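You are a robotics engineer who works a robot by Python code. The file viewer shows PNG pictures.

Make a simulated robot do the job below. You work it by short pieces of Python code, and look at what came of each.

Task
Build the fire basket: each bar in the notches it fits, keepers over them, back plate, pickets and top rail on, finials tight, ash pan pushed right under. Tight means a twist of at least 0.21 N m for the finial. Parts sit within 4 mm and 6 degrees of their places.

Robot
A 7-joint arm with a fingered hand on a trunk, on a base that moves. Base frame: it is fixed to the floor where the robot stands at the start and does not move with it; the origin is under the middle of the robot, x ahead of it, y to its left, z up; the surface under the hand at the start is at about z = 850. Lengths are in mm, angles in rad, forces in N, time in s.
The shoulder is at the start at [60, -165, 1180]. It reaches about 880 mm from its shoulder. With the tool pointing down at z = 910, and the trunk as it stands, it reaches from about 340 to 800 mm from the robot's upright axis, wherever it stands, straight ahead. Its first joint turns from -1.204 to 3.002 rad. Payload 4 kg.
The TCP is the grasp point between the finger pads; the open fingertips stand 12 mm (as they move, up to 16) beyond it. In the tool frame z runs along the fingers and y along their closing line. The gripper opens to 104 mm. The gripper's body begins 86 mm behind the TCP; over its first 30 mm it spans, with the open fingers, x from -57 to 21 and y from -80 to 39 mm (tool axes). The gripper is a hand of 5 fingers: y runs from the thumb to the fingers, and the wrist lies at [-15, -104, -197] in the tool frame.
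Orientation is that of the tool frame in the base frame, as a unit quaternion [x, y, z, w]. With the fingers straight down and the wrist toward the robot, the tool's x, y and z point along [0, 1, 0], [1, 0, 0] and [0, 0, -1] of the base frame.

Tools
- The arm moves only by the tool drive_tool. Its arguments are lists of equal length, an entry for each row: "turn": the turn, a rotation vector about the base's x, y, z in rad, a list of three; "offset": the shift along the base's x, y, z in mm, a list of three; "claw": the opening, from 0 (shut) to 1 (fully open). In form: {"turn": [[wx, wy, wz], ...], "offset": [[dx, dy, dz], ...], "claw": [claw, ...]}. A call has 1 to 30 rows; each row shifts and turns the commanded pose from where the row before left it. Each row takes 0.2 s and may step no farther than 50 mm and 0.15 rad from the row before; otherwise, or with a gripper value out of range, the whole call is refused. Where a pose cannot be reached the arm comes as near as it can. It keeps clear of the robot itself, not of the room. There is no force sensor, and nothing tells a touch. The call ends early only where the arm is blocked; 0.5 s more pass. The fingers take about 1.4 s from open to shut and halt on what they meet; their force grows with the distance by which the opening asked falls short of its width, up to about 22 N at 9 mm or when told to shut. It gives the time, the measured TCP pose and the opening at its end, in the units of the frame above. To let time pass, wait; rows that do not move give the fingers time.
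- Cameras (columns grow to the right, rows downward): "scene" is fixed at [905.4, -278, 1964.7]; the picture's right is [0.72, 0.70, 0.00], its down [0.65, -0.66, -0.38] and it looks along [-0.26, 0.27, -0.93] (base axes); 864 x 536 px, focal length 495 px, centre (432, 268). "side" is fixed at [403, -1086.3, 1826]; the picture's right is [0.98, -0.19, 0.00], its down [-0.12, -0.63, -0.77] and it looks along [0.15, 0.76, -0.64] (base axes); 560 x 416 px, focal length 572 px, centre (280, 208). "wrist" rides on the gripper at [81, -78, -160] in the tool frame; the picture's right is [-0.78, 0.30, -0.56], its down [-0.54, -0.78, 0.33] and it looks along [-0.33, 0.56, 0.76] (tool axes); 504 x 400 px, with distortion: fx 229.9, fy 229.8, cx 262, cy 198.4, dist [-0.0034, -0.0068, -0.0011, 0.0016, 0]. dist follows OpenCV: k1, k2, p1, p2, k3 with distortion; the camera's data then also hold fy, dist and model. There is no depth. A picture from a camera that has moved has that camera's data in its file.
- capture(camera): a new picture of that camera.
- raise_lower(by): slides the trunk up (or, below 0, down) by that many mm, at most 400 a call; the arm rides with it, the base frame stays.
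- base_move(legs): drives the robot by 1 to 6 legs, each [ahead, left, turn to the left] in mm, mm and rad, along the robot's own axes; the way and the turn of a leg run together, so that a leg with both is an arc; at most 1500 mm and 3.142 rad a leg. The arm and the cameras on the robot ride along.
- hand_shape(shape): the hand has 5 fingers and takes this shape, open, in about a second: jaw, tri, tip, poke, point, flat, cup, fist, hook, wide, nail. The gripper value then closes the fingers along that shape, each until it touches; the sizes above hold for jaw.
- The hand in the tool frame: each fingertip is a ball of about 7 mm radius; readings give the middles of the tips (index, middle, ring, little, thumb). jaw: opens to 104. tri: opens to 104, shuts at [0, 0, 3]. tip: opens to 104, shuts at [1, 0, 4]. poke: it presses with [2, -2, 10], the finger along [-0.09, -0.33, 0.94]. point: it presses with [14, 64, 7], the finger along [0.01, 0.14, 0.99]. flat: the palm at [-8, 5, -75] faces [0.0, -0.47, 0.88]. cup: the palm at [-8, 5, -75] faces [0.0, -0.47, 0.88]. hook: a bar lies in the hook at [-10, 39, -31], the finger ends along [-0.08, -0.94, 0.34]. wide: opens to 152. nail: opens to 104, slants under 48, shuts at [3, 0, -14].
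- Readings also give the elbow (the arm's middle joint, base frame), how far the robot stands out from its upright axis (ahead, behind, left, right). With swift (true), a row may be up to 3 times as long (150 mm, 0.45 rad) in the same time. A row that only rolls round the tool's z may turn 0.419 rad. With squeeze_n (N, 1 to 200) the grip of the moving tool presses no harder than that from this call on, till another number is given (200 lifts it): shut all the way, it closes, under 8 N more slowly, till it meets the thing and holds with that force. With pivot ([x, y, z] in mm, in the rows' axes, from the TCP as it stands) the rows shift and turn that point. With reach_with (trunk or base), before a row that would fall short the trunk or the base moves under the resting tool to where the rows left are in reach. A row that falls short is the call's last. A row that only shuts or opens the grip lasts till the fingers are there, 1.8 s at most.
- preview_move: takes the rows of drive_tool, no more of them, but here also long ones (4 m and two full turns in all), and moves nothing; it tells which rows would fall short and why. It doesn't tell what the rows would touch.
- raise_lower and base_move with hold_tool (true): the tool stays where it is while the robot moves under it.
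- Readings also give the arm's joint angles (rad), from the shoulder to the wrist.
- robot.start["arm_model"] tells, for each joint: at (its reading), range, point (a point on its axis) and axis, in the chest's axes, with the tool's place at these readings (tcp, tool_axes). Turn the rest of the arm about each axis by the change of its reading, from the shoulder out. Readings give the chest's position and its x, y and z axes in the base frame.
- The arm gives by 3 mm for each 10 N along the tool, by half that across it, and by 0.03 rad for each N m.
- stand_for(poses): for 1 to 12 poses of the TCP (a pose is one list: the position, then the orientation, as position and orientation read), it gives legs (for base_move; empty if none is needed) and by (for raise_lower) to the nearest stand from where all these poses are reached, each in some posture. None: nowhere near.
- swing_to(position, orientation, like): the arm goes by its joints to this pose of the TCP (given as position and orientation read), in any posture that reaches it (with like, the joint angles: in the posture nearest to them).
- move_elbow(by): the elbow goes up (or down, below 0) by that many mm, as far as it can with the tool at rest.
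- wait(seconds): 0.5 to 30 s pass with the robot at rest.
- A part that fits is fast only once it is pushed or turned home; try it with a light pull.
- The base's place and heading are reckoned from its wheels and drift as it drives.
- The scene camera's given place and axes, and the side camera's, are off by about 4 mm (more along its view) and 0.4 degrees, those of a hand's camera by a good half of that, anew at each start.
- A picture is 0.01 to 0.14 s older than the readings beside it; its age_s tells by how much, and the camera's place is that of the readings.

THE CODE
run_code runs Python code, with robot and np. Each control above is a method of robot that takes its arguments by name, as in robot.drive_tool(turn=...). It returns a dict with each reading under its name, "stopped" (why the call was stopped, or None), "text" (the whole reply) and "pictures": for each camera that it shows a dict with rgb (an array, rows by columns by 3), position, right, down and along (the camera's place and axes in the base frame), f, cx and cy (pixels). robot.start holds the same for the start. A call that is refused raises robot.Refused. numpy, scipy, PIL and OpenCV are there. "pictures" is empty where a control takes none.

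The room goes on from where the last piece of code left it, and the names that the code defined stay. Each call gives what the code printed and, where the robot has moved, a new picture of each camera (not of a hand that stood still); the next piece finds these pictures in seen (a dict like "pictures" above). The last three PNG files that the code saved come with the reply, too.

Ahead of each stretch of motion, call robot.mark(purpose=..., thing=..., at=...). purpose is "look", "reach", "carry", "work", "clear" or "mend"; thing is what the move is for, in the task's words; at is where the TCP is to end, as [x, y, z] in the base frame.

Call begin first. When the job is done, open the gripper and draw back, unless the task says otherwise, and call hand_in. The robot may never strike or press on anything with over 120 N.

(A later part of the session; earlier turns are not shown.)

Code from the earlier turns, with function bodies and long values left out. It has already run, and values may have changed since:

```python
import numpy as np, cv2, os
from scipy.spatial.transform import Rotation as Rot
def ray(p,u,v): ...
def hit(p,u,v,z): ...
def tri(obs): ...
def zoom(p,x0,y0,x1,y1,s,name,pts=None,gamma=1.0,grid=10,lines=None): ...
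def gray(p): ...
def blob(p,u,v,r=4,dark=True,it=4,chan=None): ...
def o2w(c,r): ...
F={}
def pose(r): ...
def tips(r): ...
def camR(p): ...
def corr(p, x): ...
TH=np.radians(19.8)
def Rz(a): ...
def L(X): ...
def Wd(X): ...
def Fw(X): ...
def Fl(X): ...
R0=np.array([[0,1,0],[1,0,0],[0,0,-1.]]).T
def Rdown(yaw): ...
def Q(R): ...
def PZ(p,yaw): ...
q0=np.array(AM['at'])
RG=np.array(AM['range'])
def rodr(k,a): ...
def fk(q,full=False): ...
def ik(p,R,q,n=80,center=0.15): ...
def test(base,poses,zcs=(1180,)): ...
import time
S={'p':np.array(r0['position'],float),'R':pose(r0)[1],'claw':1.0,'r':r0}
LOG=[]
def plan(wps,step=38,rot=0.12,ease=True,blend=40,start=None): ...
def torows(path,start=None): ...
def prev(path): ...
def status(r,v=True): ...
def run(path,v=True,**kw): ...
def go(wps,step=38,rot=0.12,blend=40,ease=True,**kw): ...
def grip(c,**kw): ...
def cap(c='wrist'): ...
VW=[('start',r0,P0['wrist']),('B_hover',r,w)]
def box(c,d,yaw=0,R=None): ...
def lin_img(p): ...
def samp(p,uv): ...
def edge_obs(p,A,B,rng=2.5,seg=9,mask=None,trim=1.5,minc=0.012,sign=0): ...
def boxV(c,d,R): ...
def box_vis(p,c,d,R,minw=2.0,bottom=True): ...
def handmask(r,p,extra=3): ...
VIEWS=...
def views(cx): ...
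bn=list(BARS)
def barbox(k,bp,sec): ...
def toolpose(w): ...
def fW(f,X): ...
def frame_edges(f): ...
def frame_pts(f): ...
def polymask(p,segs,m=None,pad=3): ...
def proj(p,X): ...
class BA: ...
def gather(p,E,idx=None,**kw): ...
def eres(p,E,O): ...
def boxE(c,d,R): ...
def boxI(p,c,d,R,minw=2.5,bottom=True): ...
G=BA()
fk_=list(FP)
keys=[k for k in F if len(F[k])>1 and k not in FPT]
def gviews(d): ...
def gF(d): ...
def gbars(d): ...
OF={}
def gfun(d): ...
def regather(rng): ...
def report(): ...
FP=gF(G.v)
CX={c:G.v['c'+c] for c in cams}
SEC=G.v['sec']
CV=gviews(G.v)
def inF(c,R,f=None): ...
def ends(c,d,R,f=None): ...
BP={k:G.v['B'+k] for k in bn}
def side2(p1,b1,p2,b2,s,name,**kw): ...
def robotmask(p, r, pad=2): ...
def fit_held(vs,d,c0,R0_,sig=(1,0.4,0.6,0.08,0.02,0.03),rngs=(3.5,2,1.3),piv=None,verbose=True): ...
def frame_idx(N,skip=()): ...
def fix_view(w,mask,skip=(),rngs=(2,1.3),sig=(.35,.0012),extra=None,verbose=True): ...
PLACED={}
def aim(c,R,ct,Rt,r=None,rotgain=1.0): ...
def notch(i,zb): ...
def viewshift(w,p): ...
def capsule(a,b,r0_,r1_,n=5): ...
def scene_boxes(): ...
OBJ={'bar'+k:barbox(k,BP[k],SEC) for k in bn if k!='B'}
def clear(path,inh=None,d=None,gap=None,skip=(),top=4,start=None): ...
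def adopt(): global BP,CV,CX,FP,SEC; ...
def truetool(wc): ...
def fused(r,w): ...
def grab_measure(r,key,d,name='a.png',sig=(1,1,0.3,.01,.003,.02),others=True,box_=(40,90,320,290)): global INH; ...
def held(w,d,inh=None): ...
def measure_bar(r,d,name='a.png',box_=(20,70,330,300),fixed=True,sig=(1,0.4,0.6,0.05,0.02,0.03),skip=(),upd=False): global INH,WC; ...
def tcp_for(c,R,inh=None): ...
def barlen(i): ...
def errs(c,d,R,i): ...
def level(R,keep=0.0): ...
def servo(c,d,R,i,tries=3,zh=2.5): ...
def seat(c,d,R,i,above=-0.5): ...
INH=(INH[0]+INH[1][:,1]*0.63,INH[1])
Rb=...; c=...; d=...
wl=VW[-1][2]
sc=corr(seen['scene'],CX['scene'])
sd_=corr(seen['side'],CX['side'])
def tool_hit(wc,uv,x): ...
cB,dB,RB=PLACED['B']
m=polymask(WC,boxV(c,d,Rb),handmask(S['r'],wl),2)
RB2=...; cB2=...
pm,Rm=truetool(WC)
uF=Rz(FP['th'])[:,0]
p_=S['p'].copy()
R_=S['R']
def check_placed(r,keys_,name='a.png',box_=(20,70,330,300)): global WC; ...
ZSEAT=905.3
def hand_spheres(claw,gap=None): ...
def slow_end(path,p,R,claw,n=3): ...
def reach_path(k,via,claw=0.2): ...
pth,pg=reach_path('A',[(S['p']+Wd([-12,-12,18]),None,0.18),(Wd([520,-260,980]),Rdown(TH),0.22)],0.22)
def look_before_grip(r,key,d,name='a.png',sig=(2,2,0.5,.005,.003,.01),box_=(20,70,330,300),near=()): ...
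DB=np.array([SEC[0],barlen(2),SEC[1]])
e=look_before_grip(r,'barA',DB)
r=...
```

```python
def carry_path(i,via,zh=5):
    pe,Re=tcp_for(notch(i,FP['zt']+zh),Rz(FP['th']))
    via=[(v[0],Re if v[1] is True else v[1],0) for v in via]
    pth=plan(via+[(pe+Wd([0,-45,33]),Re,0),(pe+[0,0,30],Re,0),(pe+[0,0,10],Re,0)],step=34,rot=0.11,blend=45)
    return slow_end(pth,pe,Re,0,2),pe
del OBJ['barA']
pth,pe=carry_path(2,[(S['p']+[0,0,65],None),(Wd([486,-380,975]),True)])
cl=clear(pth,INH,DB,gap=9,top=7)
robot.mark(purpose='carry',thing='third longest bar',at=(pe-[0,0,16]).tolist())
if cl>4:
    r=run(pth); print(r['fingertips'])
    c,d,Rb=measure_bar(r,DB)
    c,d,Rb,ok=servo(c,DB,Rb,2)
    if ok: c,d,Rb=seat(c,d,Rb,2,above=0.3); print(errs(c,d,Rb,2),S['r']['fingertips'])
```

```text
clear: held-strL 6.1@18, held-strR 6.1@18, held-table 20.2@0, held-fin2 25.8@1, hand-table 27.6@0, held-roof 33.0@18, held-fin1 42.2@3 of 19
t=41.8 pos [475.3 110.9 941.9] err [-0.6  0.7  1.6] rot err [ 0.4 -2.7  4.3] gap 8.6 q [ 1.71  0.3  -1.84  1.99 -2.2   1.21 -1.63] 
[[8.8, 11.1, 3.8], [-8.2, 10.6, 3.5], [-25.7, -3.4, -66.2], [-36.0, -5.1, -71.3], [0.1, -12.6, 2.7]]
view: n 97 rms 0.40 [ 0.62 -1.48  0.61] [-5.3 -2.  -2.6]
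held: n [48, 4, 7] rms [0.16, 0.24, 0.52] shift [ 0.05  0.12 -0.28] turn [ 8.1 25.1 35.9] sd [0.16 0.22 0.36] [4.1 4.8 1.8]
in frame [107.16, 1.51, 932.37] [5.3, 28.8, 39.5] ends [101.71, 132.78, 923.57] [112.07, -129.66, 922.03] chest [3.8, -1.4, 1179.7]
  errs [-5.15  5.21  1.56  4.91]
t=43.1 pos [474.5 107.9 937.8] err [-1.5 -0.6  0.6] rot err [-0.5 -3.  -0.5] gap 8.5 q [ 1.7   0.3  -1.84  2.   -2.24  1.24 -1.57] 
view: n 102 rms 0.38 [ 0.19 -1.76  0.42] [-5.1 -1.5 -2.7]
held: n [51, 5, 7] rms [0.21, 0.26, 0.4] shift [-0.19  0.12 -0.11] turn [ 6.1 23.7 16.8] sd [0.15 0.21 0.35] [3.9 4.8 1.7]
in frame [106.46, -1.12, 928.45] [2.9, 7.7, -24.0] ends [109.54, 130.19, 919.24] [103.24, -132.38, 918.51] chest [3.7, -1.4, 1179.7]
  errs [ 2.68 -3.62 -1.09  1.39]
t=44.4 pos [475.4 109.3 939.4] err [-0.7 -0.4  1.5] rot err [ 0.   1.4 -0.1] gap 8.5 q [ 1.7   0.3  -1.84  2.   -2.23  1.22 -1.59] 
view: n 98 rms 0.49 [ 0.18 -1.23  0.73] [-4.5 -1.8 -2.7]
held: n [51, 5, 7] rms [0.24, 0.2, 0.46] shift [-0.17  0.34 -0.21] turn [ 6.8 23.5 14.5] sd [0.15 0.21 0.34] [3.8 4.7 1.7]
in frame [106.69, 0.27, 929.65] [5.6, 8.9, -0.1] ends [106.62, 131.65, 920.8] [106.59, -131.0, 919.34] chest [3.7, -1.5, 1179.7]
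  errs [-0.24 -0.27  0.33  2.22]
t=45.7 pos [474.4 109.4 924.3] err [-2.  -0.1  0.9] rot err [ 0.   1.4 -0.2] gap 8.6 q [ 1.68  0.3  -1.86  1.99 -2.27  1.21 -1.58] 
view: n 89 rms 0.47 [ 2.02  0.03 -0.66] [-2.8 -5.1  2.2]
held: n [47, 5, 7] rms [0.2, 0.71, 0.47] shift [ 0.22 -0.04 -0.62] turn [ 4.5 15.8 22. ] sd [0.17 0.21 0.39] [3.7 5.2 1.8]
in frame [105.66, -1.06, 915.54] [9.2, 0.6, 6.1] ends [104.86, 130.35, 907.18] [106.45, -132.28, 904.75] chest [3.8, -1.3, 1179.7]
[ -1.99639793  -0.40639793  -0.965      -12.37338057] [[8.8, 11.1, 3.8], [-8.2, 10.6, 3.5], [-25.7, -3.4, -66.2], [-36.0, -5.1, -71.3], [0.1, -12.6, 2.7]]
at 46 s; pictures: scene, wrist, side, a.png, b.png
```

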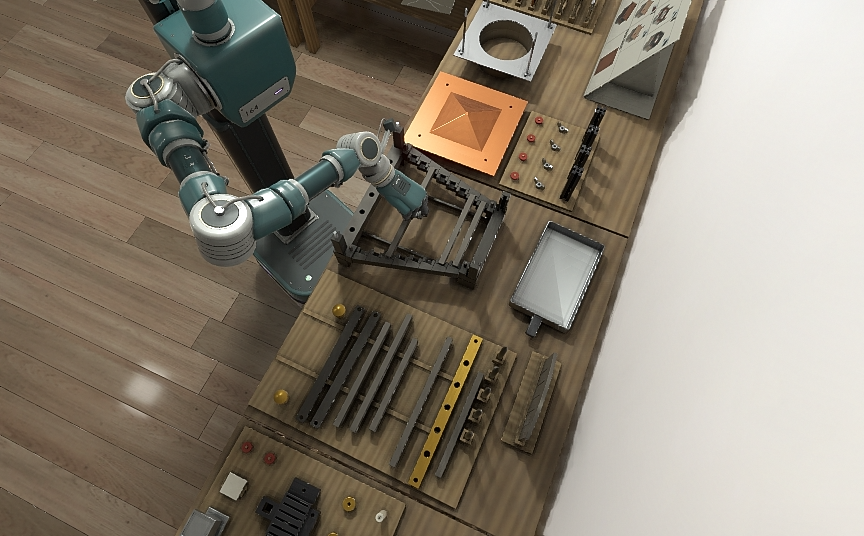

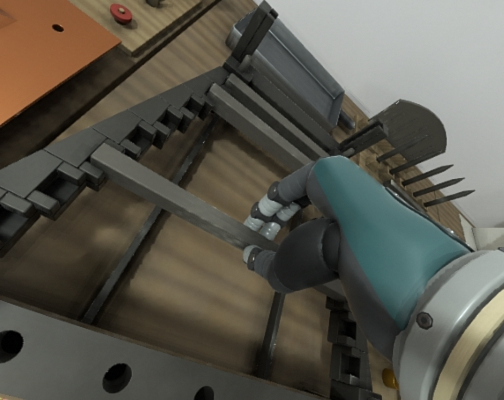

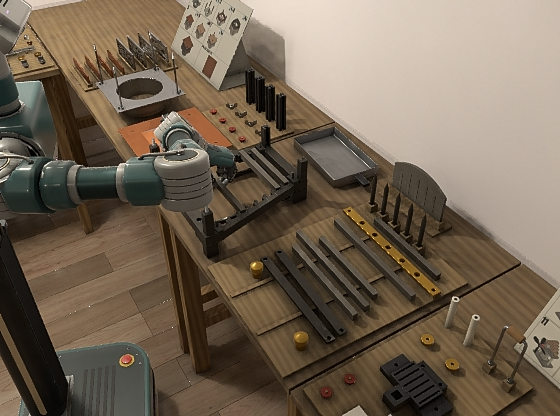

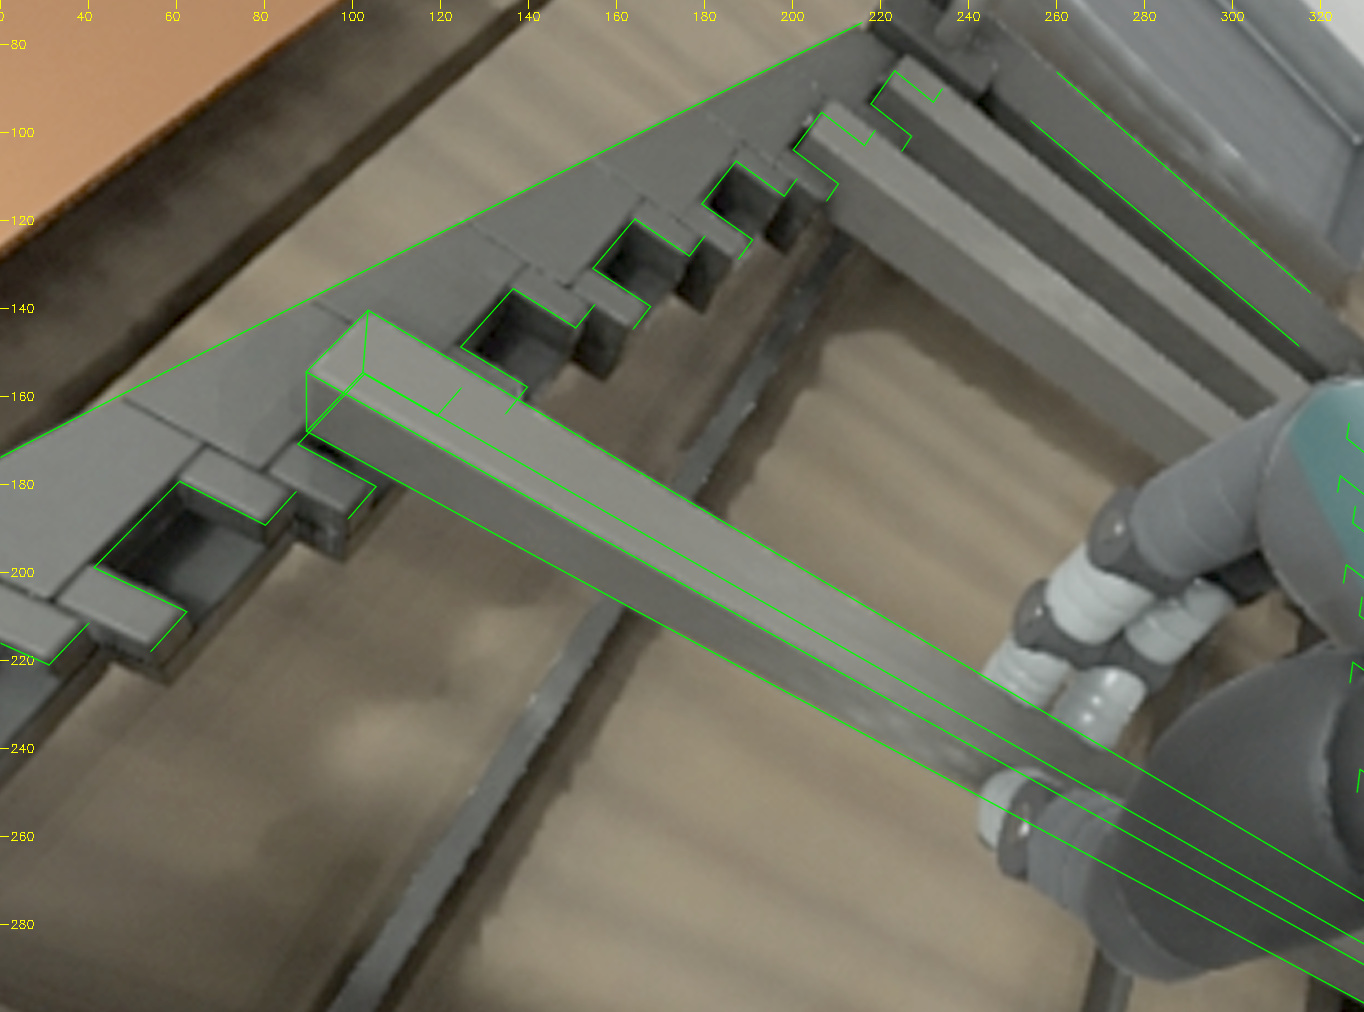

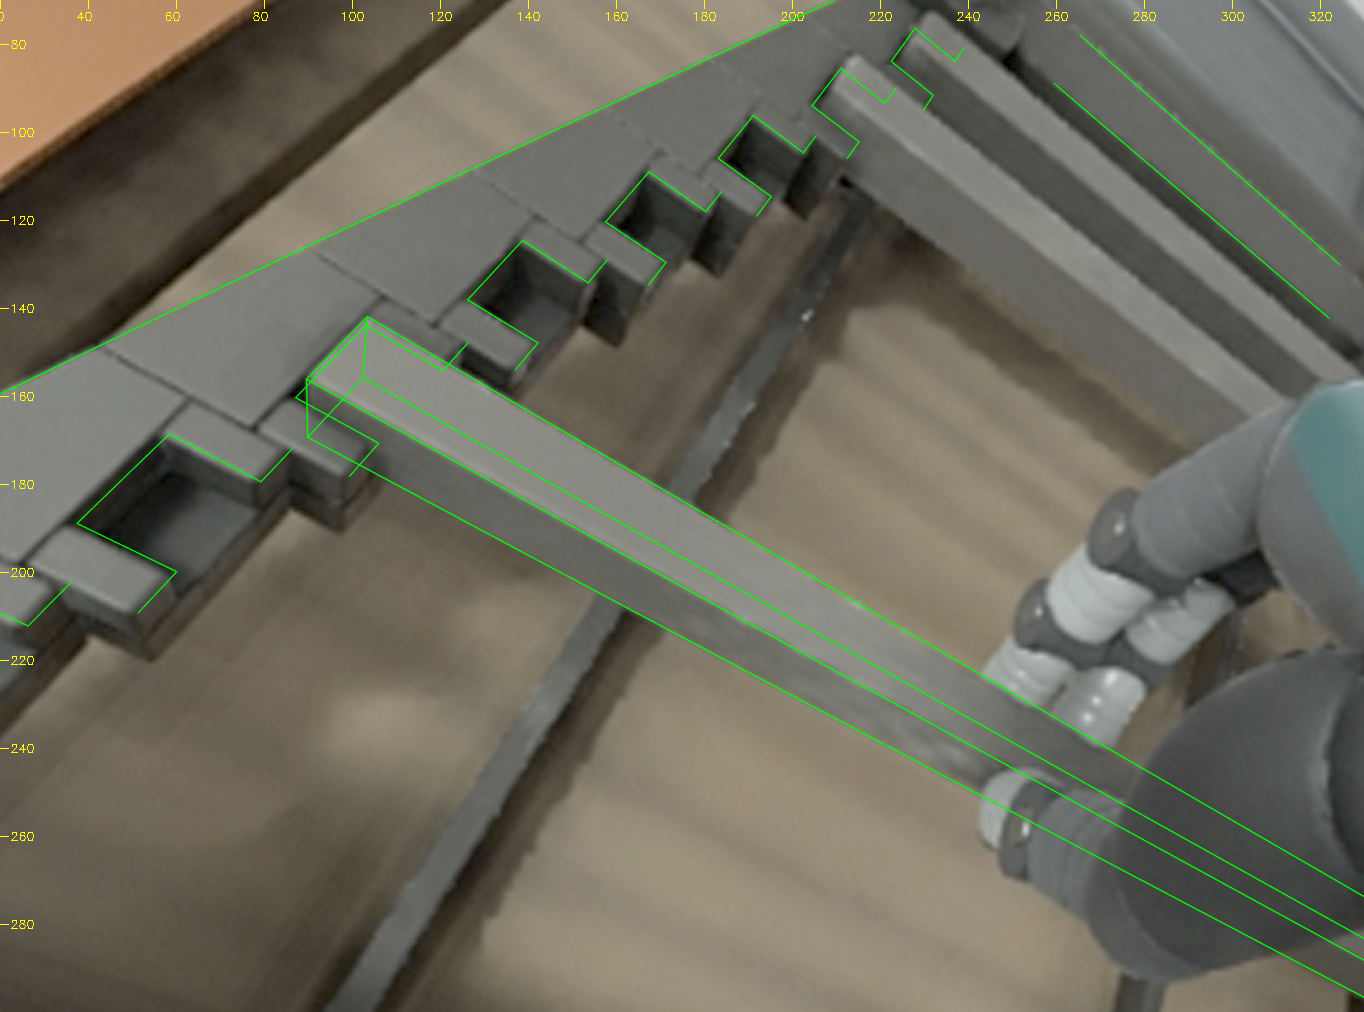

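```python
robot.mark(purpose='clear',thing='third longest bar',at=(S['p']+[0,0,50]).tolist())
p_=S['p'].copy(); R_=S['R']
r=run([(p_,R_,0.19),(p_+[0,0,6],R_,0.19),(p_+[0,0,25],R_,0.19),(p_+[0,0,50],R_,0.19)])
PLACED['A']=(notch(2,ZSEAT),DB,Rz(FP['th']))
check_placed(r,['A']); wA=fused(r,cap()[0]); rA=r
def margins(base,poses,zc=1180,q=None):
    Rb=Rz(base[2]); o=Wd([base[0],base[1],zc]); out=[]
    for nm,p,R in poses:
        pw=Rb.T@(p+R@[-15,-104,-197]-o); dist=np.linalg.norm(pw-[57,-162,0])
        if dist>655 or dist<255: out.append(-1); continue
        qq,e,er,pts=ik(Rb.T@(p-o),Rb.T@R,q0,n=30)
        m=np.minimum(qq-RG[:,0],RG[:,1]-qq); out.append(-1 if e>1 or er>.01 else min(m.min(),(645-dist)/100))
    return np.array(out)
FT=FP['th']; Ff=lambda X: fW(FP,X)
PS2=[('C',Wd([551,-445,883]),Rdown(TH)),('G',Wd([785.6,-453.5,883]),Rdown(TH)),('n0',Ff([47,0,925]),Rdown(FT)),('n0up',Ff([47,0,980]),Rdown(FT)),('n5',Ff([197,0,925]),Rdown(FT)),
     ('keep2',Wd([474,-452,872]),Rdown(TH)),('keep2up',Wd([474,-452,960]),Rdown(TH)),('keepL',Ff([152,118,930]),Rdown(FT+np.radians(75))),('keepR',Ff([152,-118,930]),Rdown(FT-np.radians(75))),('mid',Wd([500,-300,975]),Rdown(TH))]
res_=[]
t0=time.time()
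for sa in (80,100,120,140):
    for sb in (-250,-300,-350):
        for h in (0.1,0.35,0.6):
            o=Rz(h)@[57,-162,0]; base=(sa-o[0],sb-o[1],TH+h)
            m=margins(base,PS2); res_.append((m.min(),sa,sb,h,base,m))
res_.sort(key=lambda x:-x[0]); print(time.time()-t0)
for x in res_[:8]: print(round(x[0],2),x[1:4],np.round(x[4],2),np.round(x[5],2))
```

```text
t=47.8 pos [475.2 111.  972.7] err [-1.2  1.5 -0.7] rot err [ 0.   1.4 -0.2] gap 20.7 q [ 1.76  0.31 -1.79  2.   -2.15  1.24 -1.63] 
view: n 107 rms 0.55 [ 0.13 -0.27 -0.12] [-3.5  2.6 -0. ]
held: n [49, 6, 11] rms [0.11, 0.19, 0.41] shift [ 0.11 -0.04 -1.76] turn [-3.5 -8.9 -0.3] sd [0.2  0.24 0.56] [4.4 5.4 1.7]
A [ 1.070e+02 -1.000e-01  9.131e+02] [-3. -9. -0.] ends [107.15, 131.24, 903.08] [107.06, -131.41, 904.0]
2.1961185932159424
0.05 (140, -350, 0.1) [  67.11 -194.5     0.45] [0.33 0.42 0.31 0.29 0.53 0.13 0.05 0.11 0.23 0.05]
0.05 (140, -350, 0.35) [  30.91 -217.37    0.7 ] [0.33 0.42 0.31 0.29 0.5  0.13 0.05 0.1  0.18 0.05]
0.05 (140, -350, 0.6) [   1.48 -248.48    0.95] [0.33 0.46 0.27 0.27 0.47 0.13 0.05 0.1  0.12 0.05]
-1.0 (80, -250, 0.1) [  7.11 -94.5    0.45] [ 0.52 -1.    0.2   0.18  0.54  0.47  0.41 -1.    0.2   0.27]
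-1.0 (80, -250, 0.35) [ -29.09 -117.37    0.7 ] [ 0.67 -1.    0.2   0.18  0.52  0.47  0.41 -1.    0.13  0.27]
-1.0 (80, -250, 0.6) [ -58.52 -148.48    0.95] [ 0.61 -1.    0.2   0.18  0.51  0.45  0.31 -1.    0.07  0.27]
-1.0 (80, -300, 0.1) [   7.11 -144.5     0.45] [ 0.6  -1.    0.31  0.29  0.57  0.37  0.31 -1.    0.21  0.25]
-1.0 (80, -300, 0.35) [ -29.09 -167.37    0.7 ] [ 0.6  -1.    0.31  0.29  0.54  0.37  0.31 -1.    0.16  0.25]
at 48 s; pictures: scene, wrist, side, a.png
```

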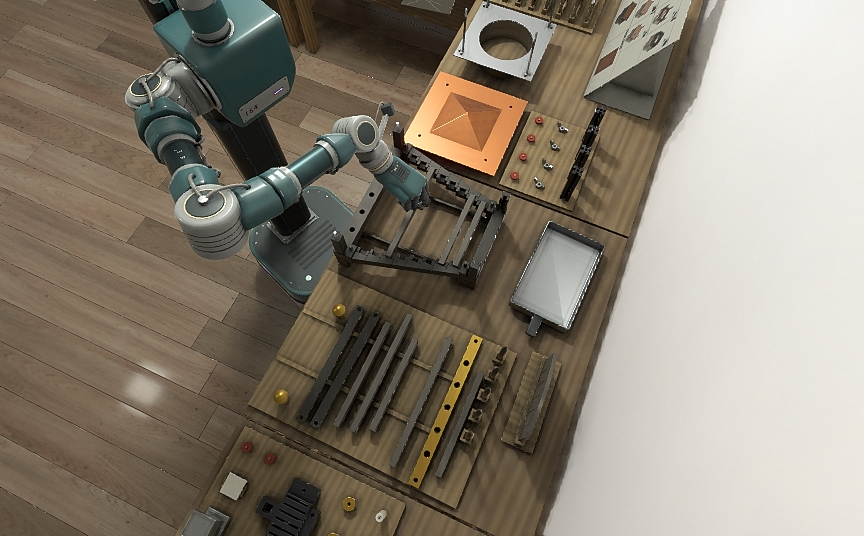

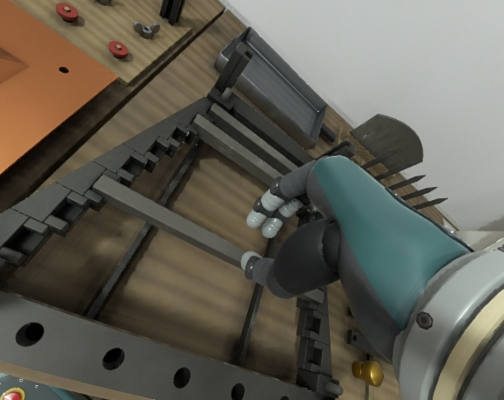

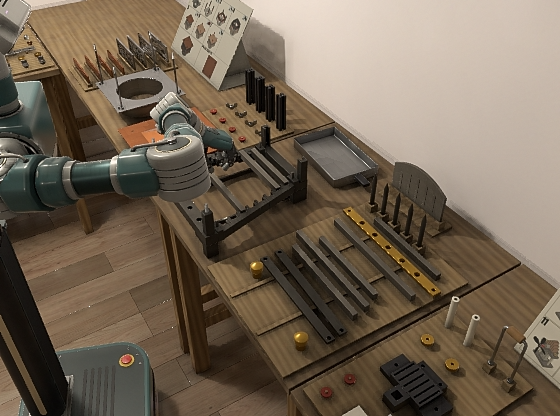

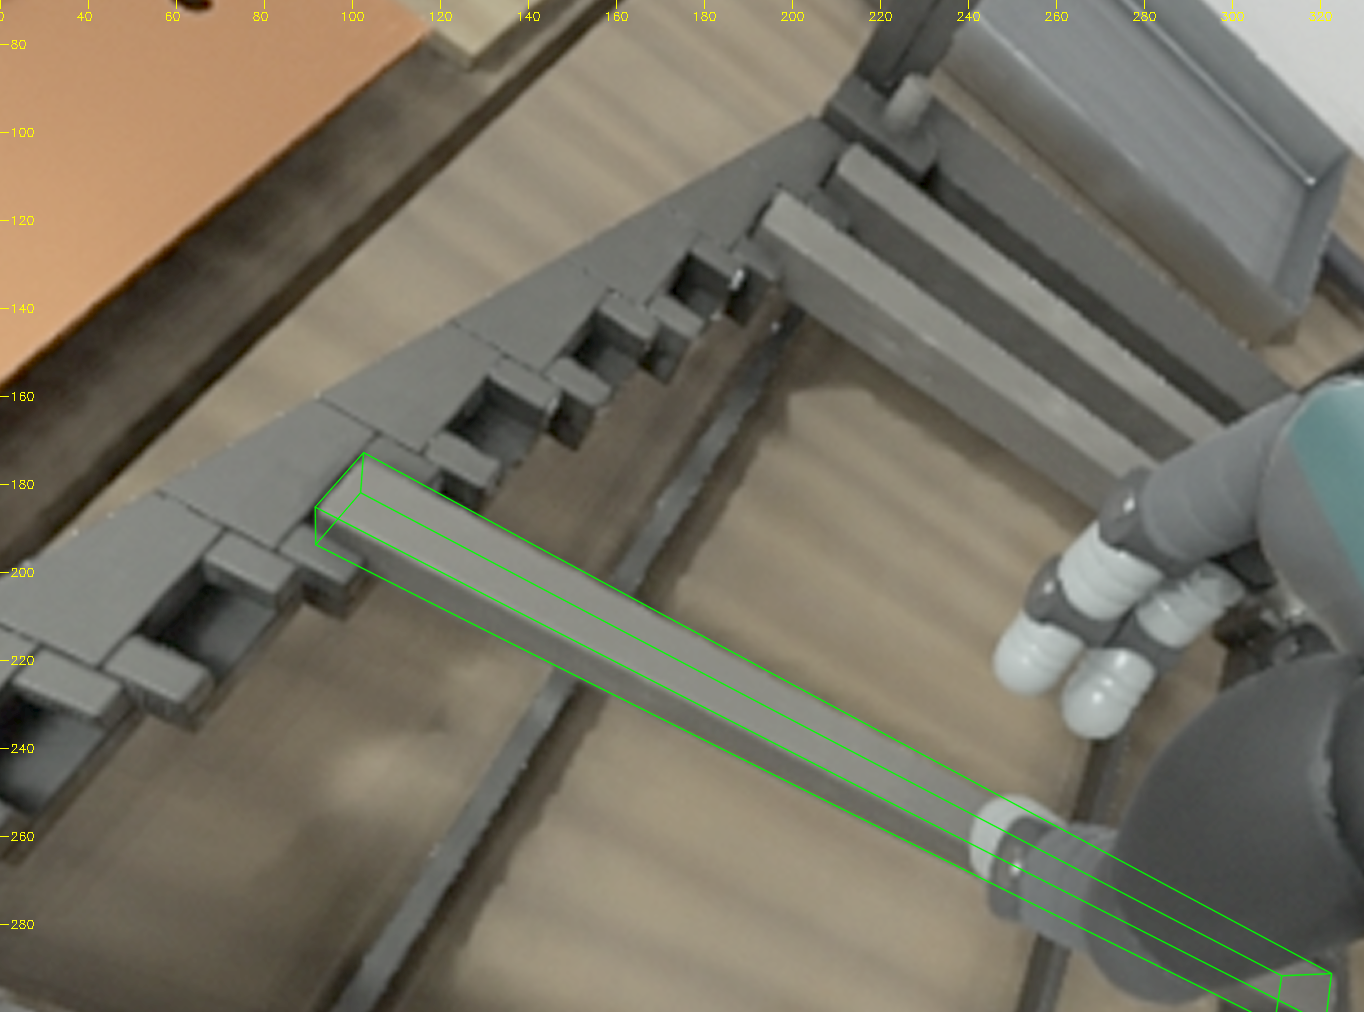

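```python
def margins(base,poses,zc=1180,q=None,n=60):
    Rb=Rz(base[2]); o=Wd([base[0],base[1],zc]); out=[]
    for nm,p,R in poses:
        pw=Rb.T@(p+R@[-15,-104,-197]-o); dist=np.linalg.norm(pw-[57,-162,0])
        if dist>655 or dist<255: out.append(-2); continue
        qq,e,er,pts=ik(Rb.T@(p-o),Rb.T@R,q0,n=n)
        m=np.minimum(qq-RG[:,0],RG[:,1]-qq); out.append(-1 if e>1 or er>.01 else min(m.min(),(645-dist)/100))
    return np.array(out)
print([p[0] for p in PS2])
for sa,sb in ((100,-330),(115,-360),(130,-340),(100,-400),(115,-420)):
    for h in (0.2,0.5,0.8):
        o=Rz(h)@[57,-162,0]; base=(sa-o[0],sb-o[1],TH+h)
        print(sa,sb,h,np.round(base,2),np.round(margins(base,PS2),2))
hmA=handmask(rA,wA); mA=hmA
for b_ in PLACED.values(): mA=polymask(WC,boxV(*b_),mA,2)
VIEWS['wA']=('wrist',wA,mA); G.add('nwA',np.zeros(6),[.6]*3+[.002]*3)
fp=frame_pts(FP)
for k,rad in (('h1',19),('h2',16),('h3',14)): pass
zoom(WC,0,270,370,400,3.8,'a.png',gamma=0.6,grid=20,lines=list(frame_edges(FP)[0]),pts=list(fp.values()))
```

```text
['C', 'G', 'n0', 'n0up', 'n5', 'keep2', 'keep2up', 'keepL', 'keepR', 'mid']
100 -330 0.2 [  11.95 -182.55    0.55] [ 0.49  0.24  0.34  0.32  0.66  0.27  0.2  -1.    0.3   0.18]
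100 -330 0.5 [ -27.69 -215.16    0.85] [ 0.49  0.23  0.34  0.32  0.62  0.27  0.2  -1.    0.22  0.18]
100 -330 0.8 [ -55.92 -258.02    1.15] [ 0.49  0.25  0.34  0.32  0.58  0.27  0.2  -1.    0.13  0.18]
115 -360 0.2 [  26.95 -212.55    0.55] [ 0.4   0.4   0.39  0.37  0.66  0.18  0.11 -1.    0.3   0.14]
115 -360 0.5 [ -12.69 -245.16    0.85] [ 0.4   0.4   0.39  0.37  0.61  0.18  0.11 -1.    0.23  0.14]
115 -360 0.8 [ -40.92 -288.02    1.15] [ 0.4   0.43  0.36  0.34  0.57  0.18  0.11 -1.    0.15  0.14]
130 -340 0.2 [  41.95 -192.55    0.55] [0.38 0.4  0.3  0.28 0.64 0.17 0.1  0.09 0.31 0.08]
130 -340 0.5 [   2.31 -225.16    0.85] [0.38 0.39 0.3  0.28 0.58 0.17 0.1  0.09 0.23 0.08]
130 -340 0.8 [ -25.92 -268.02    1.15] [0.38 0.44 0.3  0.28 0.53 0.17 0.1  0.08 0.13 0.08]
100 -400 0.2 [  11.95 -252.55    0.55] [ 0.42  0.46  0.49  0.51  0.6   0.19  0.12 -1.    0.29  0.22]
100 -400 0.5 [ -27.69 -285.16    0.85] [ 0.42  0.45  0.49  0.47  0.65  0.19  0.12 -1.    0.24  0.22]
100 -400 0.8 [ -55.92 -328.02    1.15] [ 0.42  0.47  0.41  0.38  0.61  0.19  0.12 -1.    0.17  0.22]
115 -420 0.2 [  26.95 -272.55    0.55] [ 0.36  0.57  0.41  0.44  0.54  0.13  0.06 -1.    0.29  0.19]
115 -420 0.5 [ -12.69 -305.16    0.85] [ 0.36  0.56  0.49  0.48  0.64  0.13  0.06 -1.    0.24  0.19]
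115 -420 0.8 [ -40.92 -348.02    1.15] [ 0.36  0.58  0.42  0.39  0.6   0.13  0.06 -1.    0.18  0.19]
at 48 s; pictures: a.png
```

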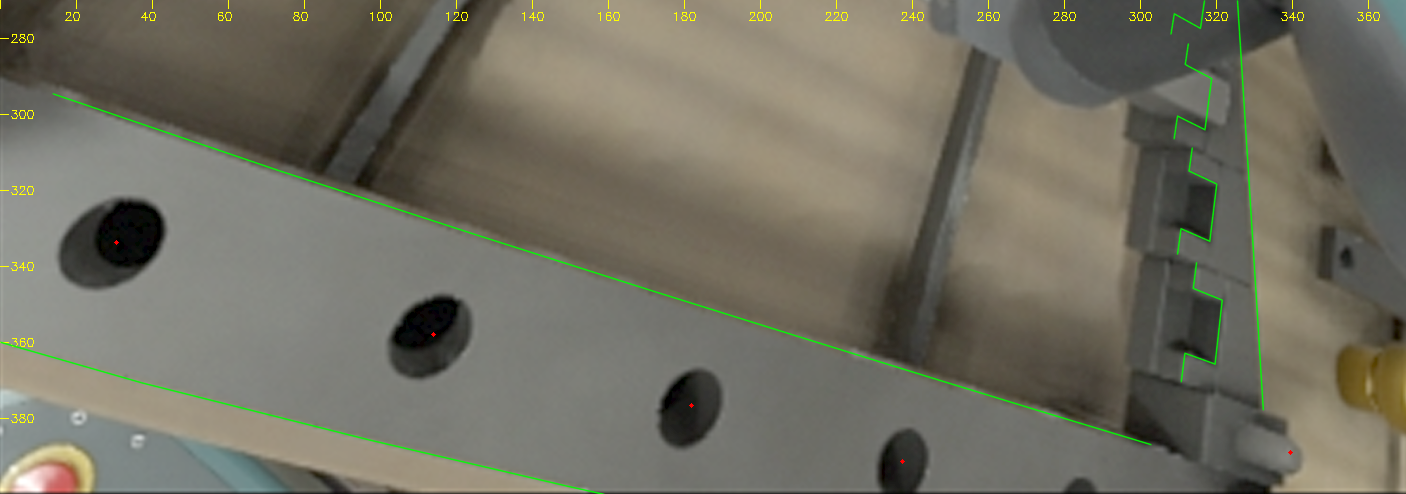

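```python
from scipy.optimize import minimize
def ikm(p,R,q=None):
    q,e,er,_=ik(p,R,q0 if q is None else q,n=25)
    def ce(x):
        pp,RR=fk(x[:7]); return np.r_[(pp-p)/300,Rot.from_matrix(RR@R.T).as_rotvec()]
    def je(x):
        pp,RR,pts,axs=fk(x[:7],True); return np.c_[np.r_[np.cross(axs,pp-pts).T/300,axs.T],np.zeros(6)]
    ww=np.ones(7); ww[3]=0.0
    A=np.r_[np.c_[np.eye(7),-ww],np.c_[-np.eye(7),-ww]]; b=np.r_[-RG[:,0],RG[:,1]]
    o=minimize(lambda x:-x[7],np.r_[q,0],jac=lambda x:-np.eye(8)[7],method='SLSQP',constraints=[dict(type='eq',fun=ce,jac=je),dict(type='ineq',fun=lambda x:A@x+b,jac=lambda x:A)],options=dict(maxiter=40,ftol=1e-4))
    q=o.x[:7]; ok=np.abs(ce(o.x)).max()<3e-3
    return q,(np.minimum(q-RG[:,0],RG[:,1]-q).min() if ok else -1)
def margins(base,poses,zc=1180):
    Rb=Rz(base[2]); o=Wd([base[0],base[1],zc]); out=[]
    for nm,p,R in poses:
        pw=Rb.T@(p+R@[-15,-104,-197]-o); dist=np.linalg.norm(pw-[57,-162,0])
        if dist>655 or dist<255: out.append(-2); continue
        out.append(min(ikm(Rb.T@(p-o),Rb.T@R)[1],(648-dist)/100))
    return np.array(out)
PS2=PS2[:-1]+[('keepL-',Ff([152,118,930]),Rdown(FT-np.radians(105))),('mid',Wd([530,-300,975]),Rdown(TH))]
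print([p[0] for p in PS2])
for zc in (1180,1250):
  for sa,sb in ((110,-290),(115,-360),(115,-420)):
    for h in (0.0,0.35,0.7):
        o=Rz(h)@[57,-162,0]; base=(sa-o[0],sb-o[1],TH+h)
        print(zc,sa,sb,h,np.round(base,2),np.round(margins(base,PS2,zc),2))
```

```text
['C', 'G', 'n0', 'n0up', 'n5', 'keep2', 'keep2up', 'keepL', 'keepR', 'keepL-', 'mid']
1180 110 -290 0.0 [  53.   -128.      0.35] [ 0.51  0.15  0.21  0.19  0.64  0.31  0.24 -0.02  0.4  -0.06  0.25]
1180 110 -290 0.35 [   0.91 -157.37    0.7 ] [ 0.51  0.15  0.21  0.19  0.64  0.31  0.24 -0.02  0.33  0.18  0.25]
1180 110 -290 0.7 [ -37.96 -202.82    1.05] [ 0.51  0.15  0.21  0.19  0.63  0.31  0.2  -0.02  0.26  0.17  0.25]
1180 115 -360 0.0 [  58.   -198.      0.35] [ 0.4   0.46  0.39  0.37  0.55  0.18  0.11  0.03  0.41 -2.    0.24]
1180 115 -360 0.35 [   5.91 -227.37    0.7 ] [ 0.4   0.46  0.39  0.37  0.67  0.18  0.11  0.03  0.35 -2.    0.24]
1180 115 -360 0.7 [ -32.96 -272.82    1.05] [ 0.4   0.45  0.39  0.37  0.65  0.18  0.11  0.03  0.29 -2.    0.24]
1180 115 -420 0.0 [  58.   -258.      0.35] [ 0.36  0.63  0.29  0.3   0.38  0.13  0.06 -0.01  0.29 -2.    0.29]
1180 115 -420 0.35 [   5.91 -287.37    0.7 ] [ 0.36  0.63  0.55  0.56  0.67  0.13  0.06 -0.    0.35 -2.    0.29]
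1180 115 -420 0.7 [ -32.96 -332.82    1.05] [ 0.36  0.63  0.51  0.51  0.66  0.13  0.06 -0.    0.3  -2.    0.29]
1250 110 -290 0.0 [  53.   -128.      0.35] [ 0.48  0.09  0.28  0.22  0.54  0.4   0.29  0.02  0.4  -0.08  0.28]
1250 110 -290 0.35 [   0.91 -157.37    0.7 ] [0.42 0.09 0.28 0.22 0.53 0.26 0.29 0.02 0.37 0.1  0.28]
1250 110 -290 0.7 [ -37.96 -202.82    1.05] [0.43 0.09 0.28 0.22 0.53 0.29 0.29 0.02 0.33 0.1  0.28]
1250 115 -360 0.0 [  58.   -198.      0.35] [ 0.33  0.47  0.41  0.4   0.51  0.21  0.16  0.05  0.41 -2.    0.27]
1250 115 -360 0.35 [   5.91 -227.37    0.7 ] [ 0.29  0.47  0.45  0.4   0.59  0.09  0.16  0.05  0.38 -2.    0.27]
1250 115 -360 0.7 [ -32.96 -272.82    1.05] [ 0.3   0.47  0.45  0.4   0.58  0.16  0.16  0.05  0.35 -2.    0.27]
1250 115 -420 0.0 [  58.   -258.      0.35] [ 0.25  0.54  0.3   0.29  0.37  0.09  0.11 -0.01  0.29 -2.    0.32]
1250 115 -420 0.35 [   5.91 -287.37    0.7 ] [ 0.25  0.54  0.53  0.55  0.63  0.09  0.11 -0.01  0.38 -2.    0.32]
1250 115 -420 0.7 [ -32.96 -332.82    1.05] [ 0.24  0.54  0.52  0.51  0.63  0.06  0.11 -0.01  0.35 -2.    0.32]
at 48 s; pictures: none, as the robot has not moved
```

```python
def circ(c,rad,n=12,R=np.eye(3)):
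    a=np.linspace(0,2*np.pi,n+1); k=1/(0.5*(1+np.cos(np.pi/n)))
    P_=np.array(c)+np.stack([np.cos(a),np.sin(a),0*a],1)@R.T*rad*k
    return np.stack([P_[:-1],P_[1:]],1)
_fe=frame_edges
def frame_edges(f):
    E,N=_fe(f)
    C=np.concatenate([circ(fW(f,(0,(2-i)*f['hp'],f['zb'])),f.get('hr',6.),8) for i in range(5)])
    return np.r_[E,C],N+[('hole',0,10+i) for i in range(5) for _ in range(8)]
fk_.append('hr'); G.v['F']=np.r_[G.v['F'],6.]; G.pr['F']=(np.r_[G.pr['F'][0],6.],np.r_[G.pr['F'][1],1.])
del F['h4']['wrist'],F['h5']['wrist']
mv=[v for v in VW if v[0]=='m'][-2]; wA2=mv[2]; m2=polymask(corr(wA2,CX['wrist']),boxV(*held(wA2,DB)),handmask(mv[1],wA2),6)
for k in 'BH': m2=polymask(corr(wA2,CX['wrist']),boxV(*PLACED[k]),m2,3)
VIEWS['wA2']=('wrist',wA2,m2); G.add('nwA2',np.zeros(6),[.6]*3+[.002]*3)
for rng in (2.2,1.4,1.2):
    C=gviews(G.v); E,N=frame_edges(gF(G.v))
    for n in ('wA','wA2','w7'): OF[n]=gather(C[n],E,frame_idx(N),rng=rng,seg=12,mask=VIEWS[n][2],trim=1.0)
    OF['wrist']=gather(C['wrist'],E,[j for j,(a,s,i) in enumerate(N) if s<=0 and a not in('t1','t2')],rng=1.3,seg=12,trim=1)
    o=G.solve(gfun,nfev=6); print(o.cost,len(o.fun))
report(); adopt(); E,N=frame_edges(FP)
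for n,O in OF.items():
    e=eres(CV[n],E,O); print(n,len(O),round(np.std(e),2),{(a,s):round(float(np.mean([x for x,j in zip(e,O[:,0].astype(int)) if N[j][:2]==(a,s)])),2) for a,s in sorted(set(N[j][:2] for j in O[:,0].astype(int)))})
for k in bn: print(k,np.round(BP[k],3).tolist())
XF={k:G.v['X'+k] for k in keys}
for k in keys: print(k,np.round(L(XF[k]),1).tolist(),end='; ')
zoom(CV['wA'],0,60,370,400,3.6,'a.png',gamma=0.6,grid=20,lines=list(E),pts=list(frame_pts(FP).values()))
```

```text
296.94154284336196 1456
222.48743294051286 1455
205.76419620119455 1448
scene [ 4.59 -2.86 -6.17] [ 0.06  0.45 -0.35] [2.54 2.25 1.34]
side [ 1.19  1.91 -0.05] [ 0.02  0.12 -0.27] [1.97 2.05 1.64]
wrist [ 1.39  0.01 -1.9 ] [-0.1  -0.07  0.23] [0.46 0.48 0.69]
nwrist [0.64 0.58 0.62] [-1.1  0.7  0.1]
nw1 [ 0.24 -0.12 -0.22] [-0.6 -0.6 -0.7]
nw2 [-0.33 -0.02 -0.06] [-1.3  0.9  2.4]
nw7 [-0.38 -0.04 -0.43] [ 0.7 -0.5 -0.8]
nwH [-0.44 -0.41 -0.24] [ 3.6 -1.4  0.8]
nwA [ 0.25  0.36 -0.07] [-0.3  1.5 -0.2]
nwA2 [ 0.03 -0.35  0.25] [-1.5 -0.8 -0.7]
x=374.5(0.50) y=72.54(0.44) th=0.3617(0.00) u0=47.17(0.10) pitch=30(0.02) nw=16.15(0.08) ve=148.4(0.16) vi=136(3.00) dv=8.001(0.02) zt=916.7(0.67) vo=178.5(0.19) sl=0.2669(0.00) zb=920.8(0.70) ub=16(0.04) ub1=287.9(0.50) ub2=315.1(0.59) zb2=916.6(0.86) hp=52(0.02) sv=157.6(0.58) sz=1005(1.21) pfu=24.6(0.62) pfv=152.6(0.35) pbu=280.7(0.58) pbv=84.89(0.35) pz=941.7(0.89) hr=6.62(0.04)
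wrist 90 0.29 {('bb1', 0): 0.12, ('bb2', 0): -0.05, ('end', -1): -0.26, ('far', -1): 0.01, ('fb0', 0): 0.09, ('fb1', 0): -0.38, ('hole', 0): 0.16, ('near', -1): -0.07, ('out', -1): 0.12}
w7 38 0.3 {('bb1', 0): -0.33, ('bb2', 0): 0.26, ('end', -1): -0.4, ('far', -1): -0.36, ('far', 1): -0.08, ('near', -1): 0.23, ('near', 1): 0.02, ('out', -1): 0.19, ('out', 1): -0.03}
scene1 26 0.16 {('bb1', 0): -0.26, ('fb1', 0): -0.08, ('out', -1): 0.15, ('out', 1): 0.03}
wH 45 0.34 {('end', -1): 0.15, ('far', -1): 0.02, ('near', -1): -0.24, ('out', -1): -0.12}
wA 106 0.23 {('bb1', 0): -0.12, ('bb2', 0): 0.13, ('end', -1): -0.35, ('far', -1): -0.22, ('far', 1): -0.02, ('fb0', 0): -0.14, ('fb1', 0): -0.01, ('hole', 0): -0.02, ('near', -1): 0.07, ('near', 1): -0.09, ('out', -1): 0.14, ('out', 1): 0.0}
wA2 91 0.21 {('bb1', 0): 0.22, ('bb2', 0): -0.51, ('end', -1): -0.27, ('far', -1): -0.15, ('far', 1): -0.03, ('fb0', 0): 0.02, ('fb1', 0): 0.02, ('hole', 0): -0.01, ('near', -1): 0.19, ('near', 1): 0.08, ('out', -1): 0.33, ('out', 1): -0.01}
A [370.482, -437.425, -0.001, 263.164, 874.357]
B [406.629, -422.982, -0.002, 182.43, 874.353]
C [551.124, -444.997, -0.0, 246.714, 874.418]
D [587.084, -423.144, 0.0, 278.395, 874.38]
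E [623.142, -437.455, 0.001, 214.795, 874.473]
F [692.742, -442.022, -0.002, 295.125, 874.464]
G [785.569, -453.226, -0.004, 230.453, 874.174]
H [461.324, -274.768, 0.001, 200.044, 868.502]
r0 [748.4, -275.1, 872.9]; r1 [748.2, -330.1, 872.8]; r2 [748.4, -382.2, 872.8]; r3 [748.2, -434.4, 872.9]; r4 [748.2, -486.2, 872.8]; r5 [748.1, -538.3, 872.8]; r6 [748.5, -593.0, 872.8]; k1a [514.1, -315.8, 872.7]; k1b [507.4, -580.8, 872.6]; k2a [473.4, -319.0, 872.7]; k2b [473.6, -583.8, 872.6]; y1 [645.9, -688.7, 873.1]; p1 [809.8, -287.5, 978.2]; p5 [810.2, -472.1, 978.0]; p4 [811.0, -426.6, 978.0]; p3 [811.6, -379.3, 978.1]; p2 [811.6, -333.7, 978.1]; fin1 [436.7, -343.4, 889.9]; fin2 [418.0, -564.7, 888.7]; panA [785.8, -156.2, 881.5]; panB [931.8, -163.2, 881.5]; panC [797.5, 77.4, 881.5]; panD [941.2, 70.8, 881.5]; red [400.5, -683.2, 867.3];
at 48 s; pictures: a.png
```

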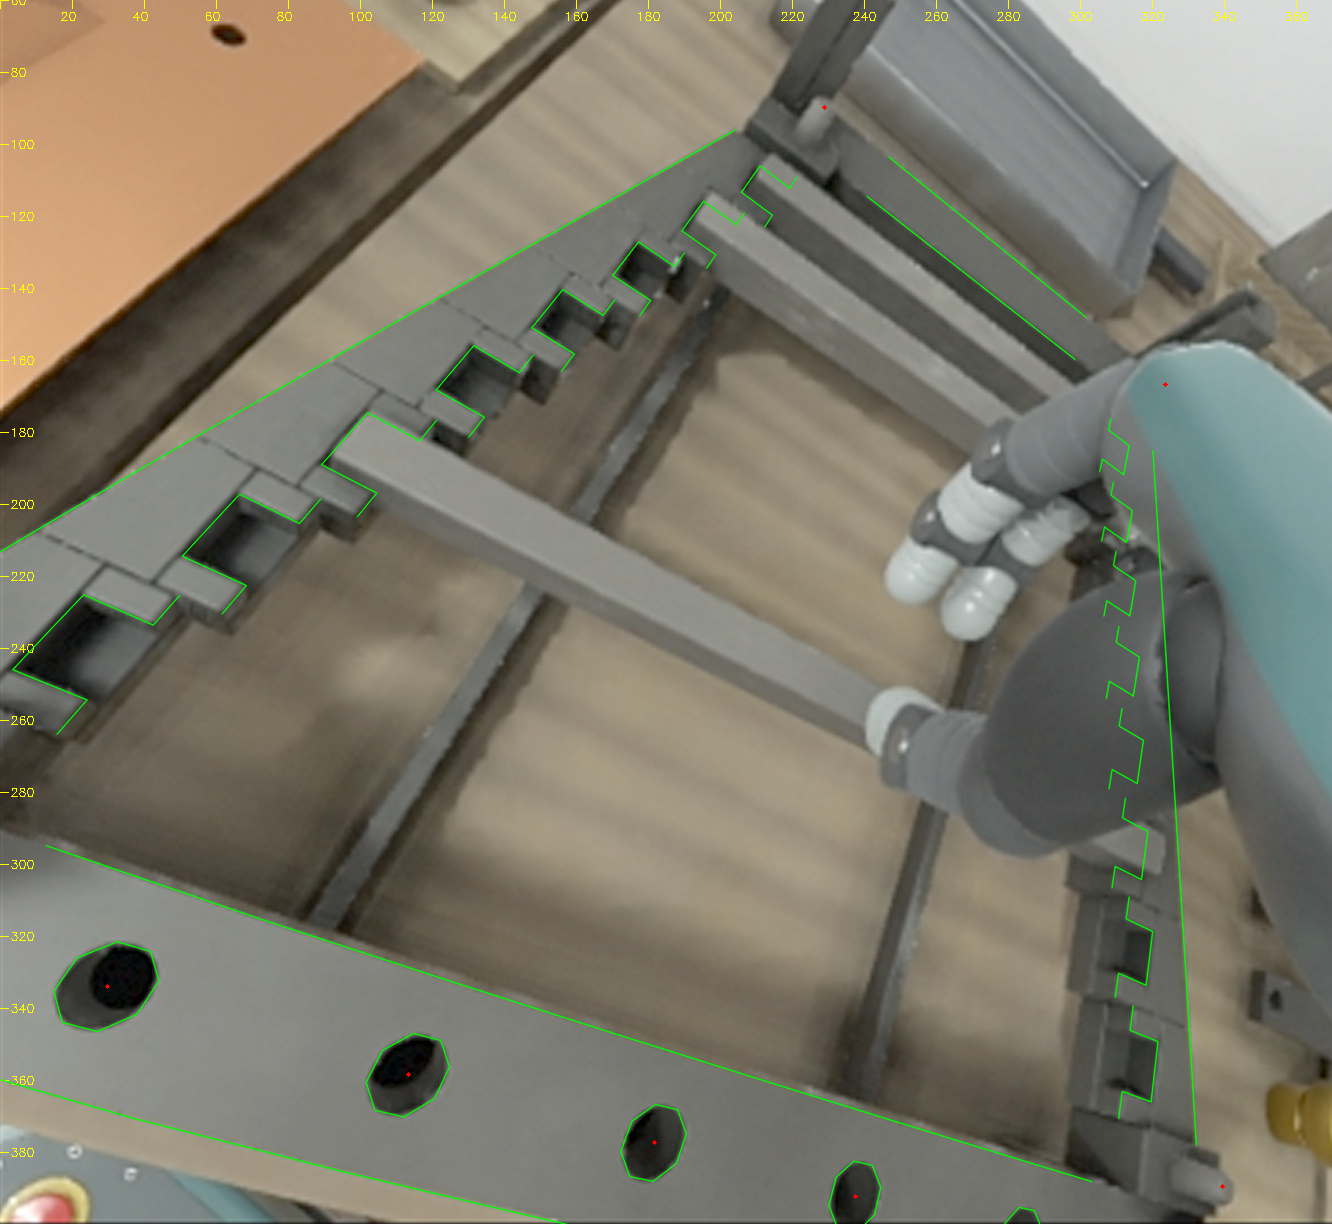

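```python
ODO=[0.,np.zeros(3)]
def oR(): return Rz(ODO[0])
def conv(r):
    r=dict(r)
    if 'position' in r:
        r['raw']=(r['position'],r['orientation'])
        r['position']=(oR()@r['position']+ODO[1]).tolist(); r['orientation']=Rot.from_matrix(oR()@Rot.from_quat(r['orientation']).as_matrix()).as_quat().tolist()
        r['elbow']=(oR()@r['elbow']+ODO[1]).tolist()
    return r
def convw(w):
    w=dict(w); w['position']=oR()@w['position']+ODO[1]
    for k in ('right','down','along'): w[k]=oR()@w[k]
    return w
def cap(c='wrist'):
    r=robot.capture(camera=c); p=r['pictures'][c]
    return (convw(p) if c=='wrist' else p), r
def torows(path,start=None):
    st=start or S
    p,R=st['p'],st['R'];o=[];t=[];c=[]
    for q,Rq,cl in path:
        o.append((oR().T@(q-p)).tolist());t.append((oR().T@Rot.from_matrix(Rq@R.T).as_rotvec()).tolist());c.append(float(np.clip(cl,0,1)));p,R=q,Rq
    return dict(turn=t,offset=o,claw=c)
def run(path,v=True,**kw):
    for i in range(0,len(path),30):
        part=path[i:i+30]
        r=conv(robot.drive_tool(**torows(part),**kw))
        S['p'],S['R'],S['claw']=part[-1]
        status(r,v); LOG.append({k:r[k] for k in r if k!='pictures'})
        if r['stopped']:
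            print(r['text']); raise RuntimeError('stopped')
    return r
def leg_to(target,r=None):
    """one arc from the present stand to (a,b,heading)"""
    x,y,h=(r or S['r'])['robot x, y, heading']; pw=oR()@[x,y,0]+ODO[1]; h+=ODO[0]
    d=(Rz(h).T@(Wd([target[0],target[1],0])-pw))[:2]; th=target[2]-h
    V=np.eye(2) if abs(th)<1e-4 else np.array([[np.sin(th),np.cos(th)-1],[1-np.cos(th),np.sin(th)]])/th
    return [*map(float,np.linalg.solve(V,d)),float(th)]
def stand(r=None):
    x,y,h=(r or S['r'])['robot x, y, heading']; return (*L(oR()@[x,y,0]+ODO[1])[:2],h+ODO[0])
leg=leg_to((-0.6,-158,TH+0.4)); print(leg)
robot.mark(purpose='reach',thing='far bars',at=S['p'].tolist())
r=conv(robot.base_move(legs=[leg],hold_tool=True)); print(r['text']); status(r); print(stand())
w,_=cap(); w=fused(r,w)
zoom(corr(w,CX['wrist']),0,60,370,400,3.6,'a.png',gamma=0.6,grid=20,lines=list(E),pts=list(frame_pts(FP).values()))
```

```text
[-3.396225089426058, -161.37706627838892, 0.7465751918948773]
clock: 54.5
position: [473.3, 115.3, 971.9]
orientation: [0.572, 0.82, 0.005, 0.005]
finger_gap: 20.7
shape: tri
fingertips: [[7.5, 17.0, 3.4], [-7.9, 17.0, 3.1], [-25.3, -7.8, -55.1], [-36.1, -8.1, -62.3], [0.2, -18.8, 2.5]]
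joint angles: [1.803, 0.714, -1.868, 2.206, -2.142, 1.576, -1.211]
elbow: [549.2, -196.9, 1237.5]
trunk travel left (down, up): [-677.0, 233.0]
robot x, y, heading: [54.8, -146.4, 0.751]
stands out: [535.0, 240.0, 240.0, 447.0]
chest position: [58.5, -147.6, 1181.7]
chest axes: [[0.729, 0.6845, -0.0025], [-0.6845, 0.729, 0.0022], [0.0033, 0.0, 1.0]]
t=54.5 pos [473.3 115.3 971.9] err [-3.1  5.8 -1.5] rot err [-0.7 -3.  14.2] gap 20.7 q [ 1.8   0.71 -1.87  2.21 -2.14  1.58 -1.21] 
(np.float64(1.9690346147808946), np.float64(-156.3077826043406), 0.751)
at 54 s; pictures: scene, wrist, side, a.png
```

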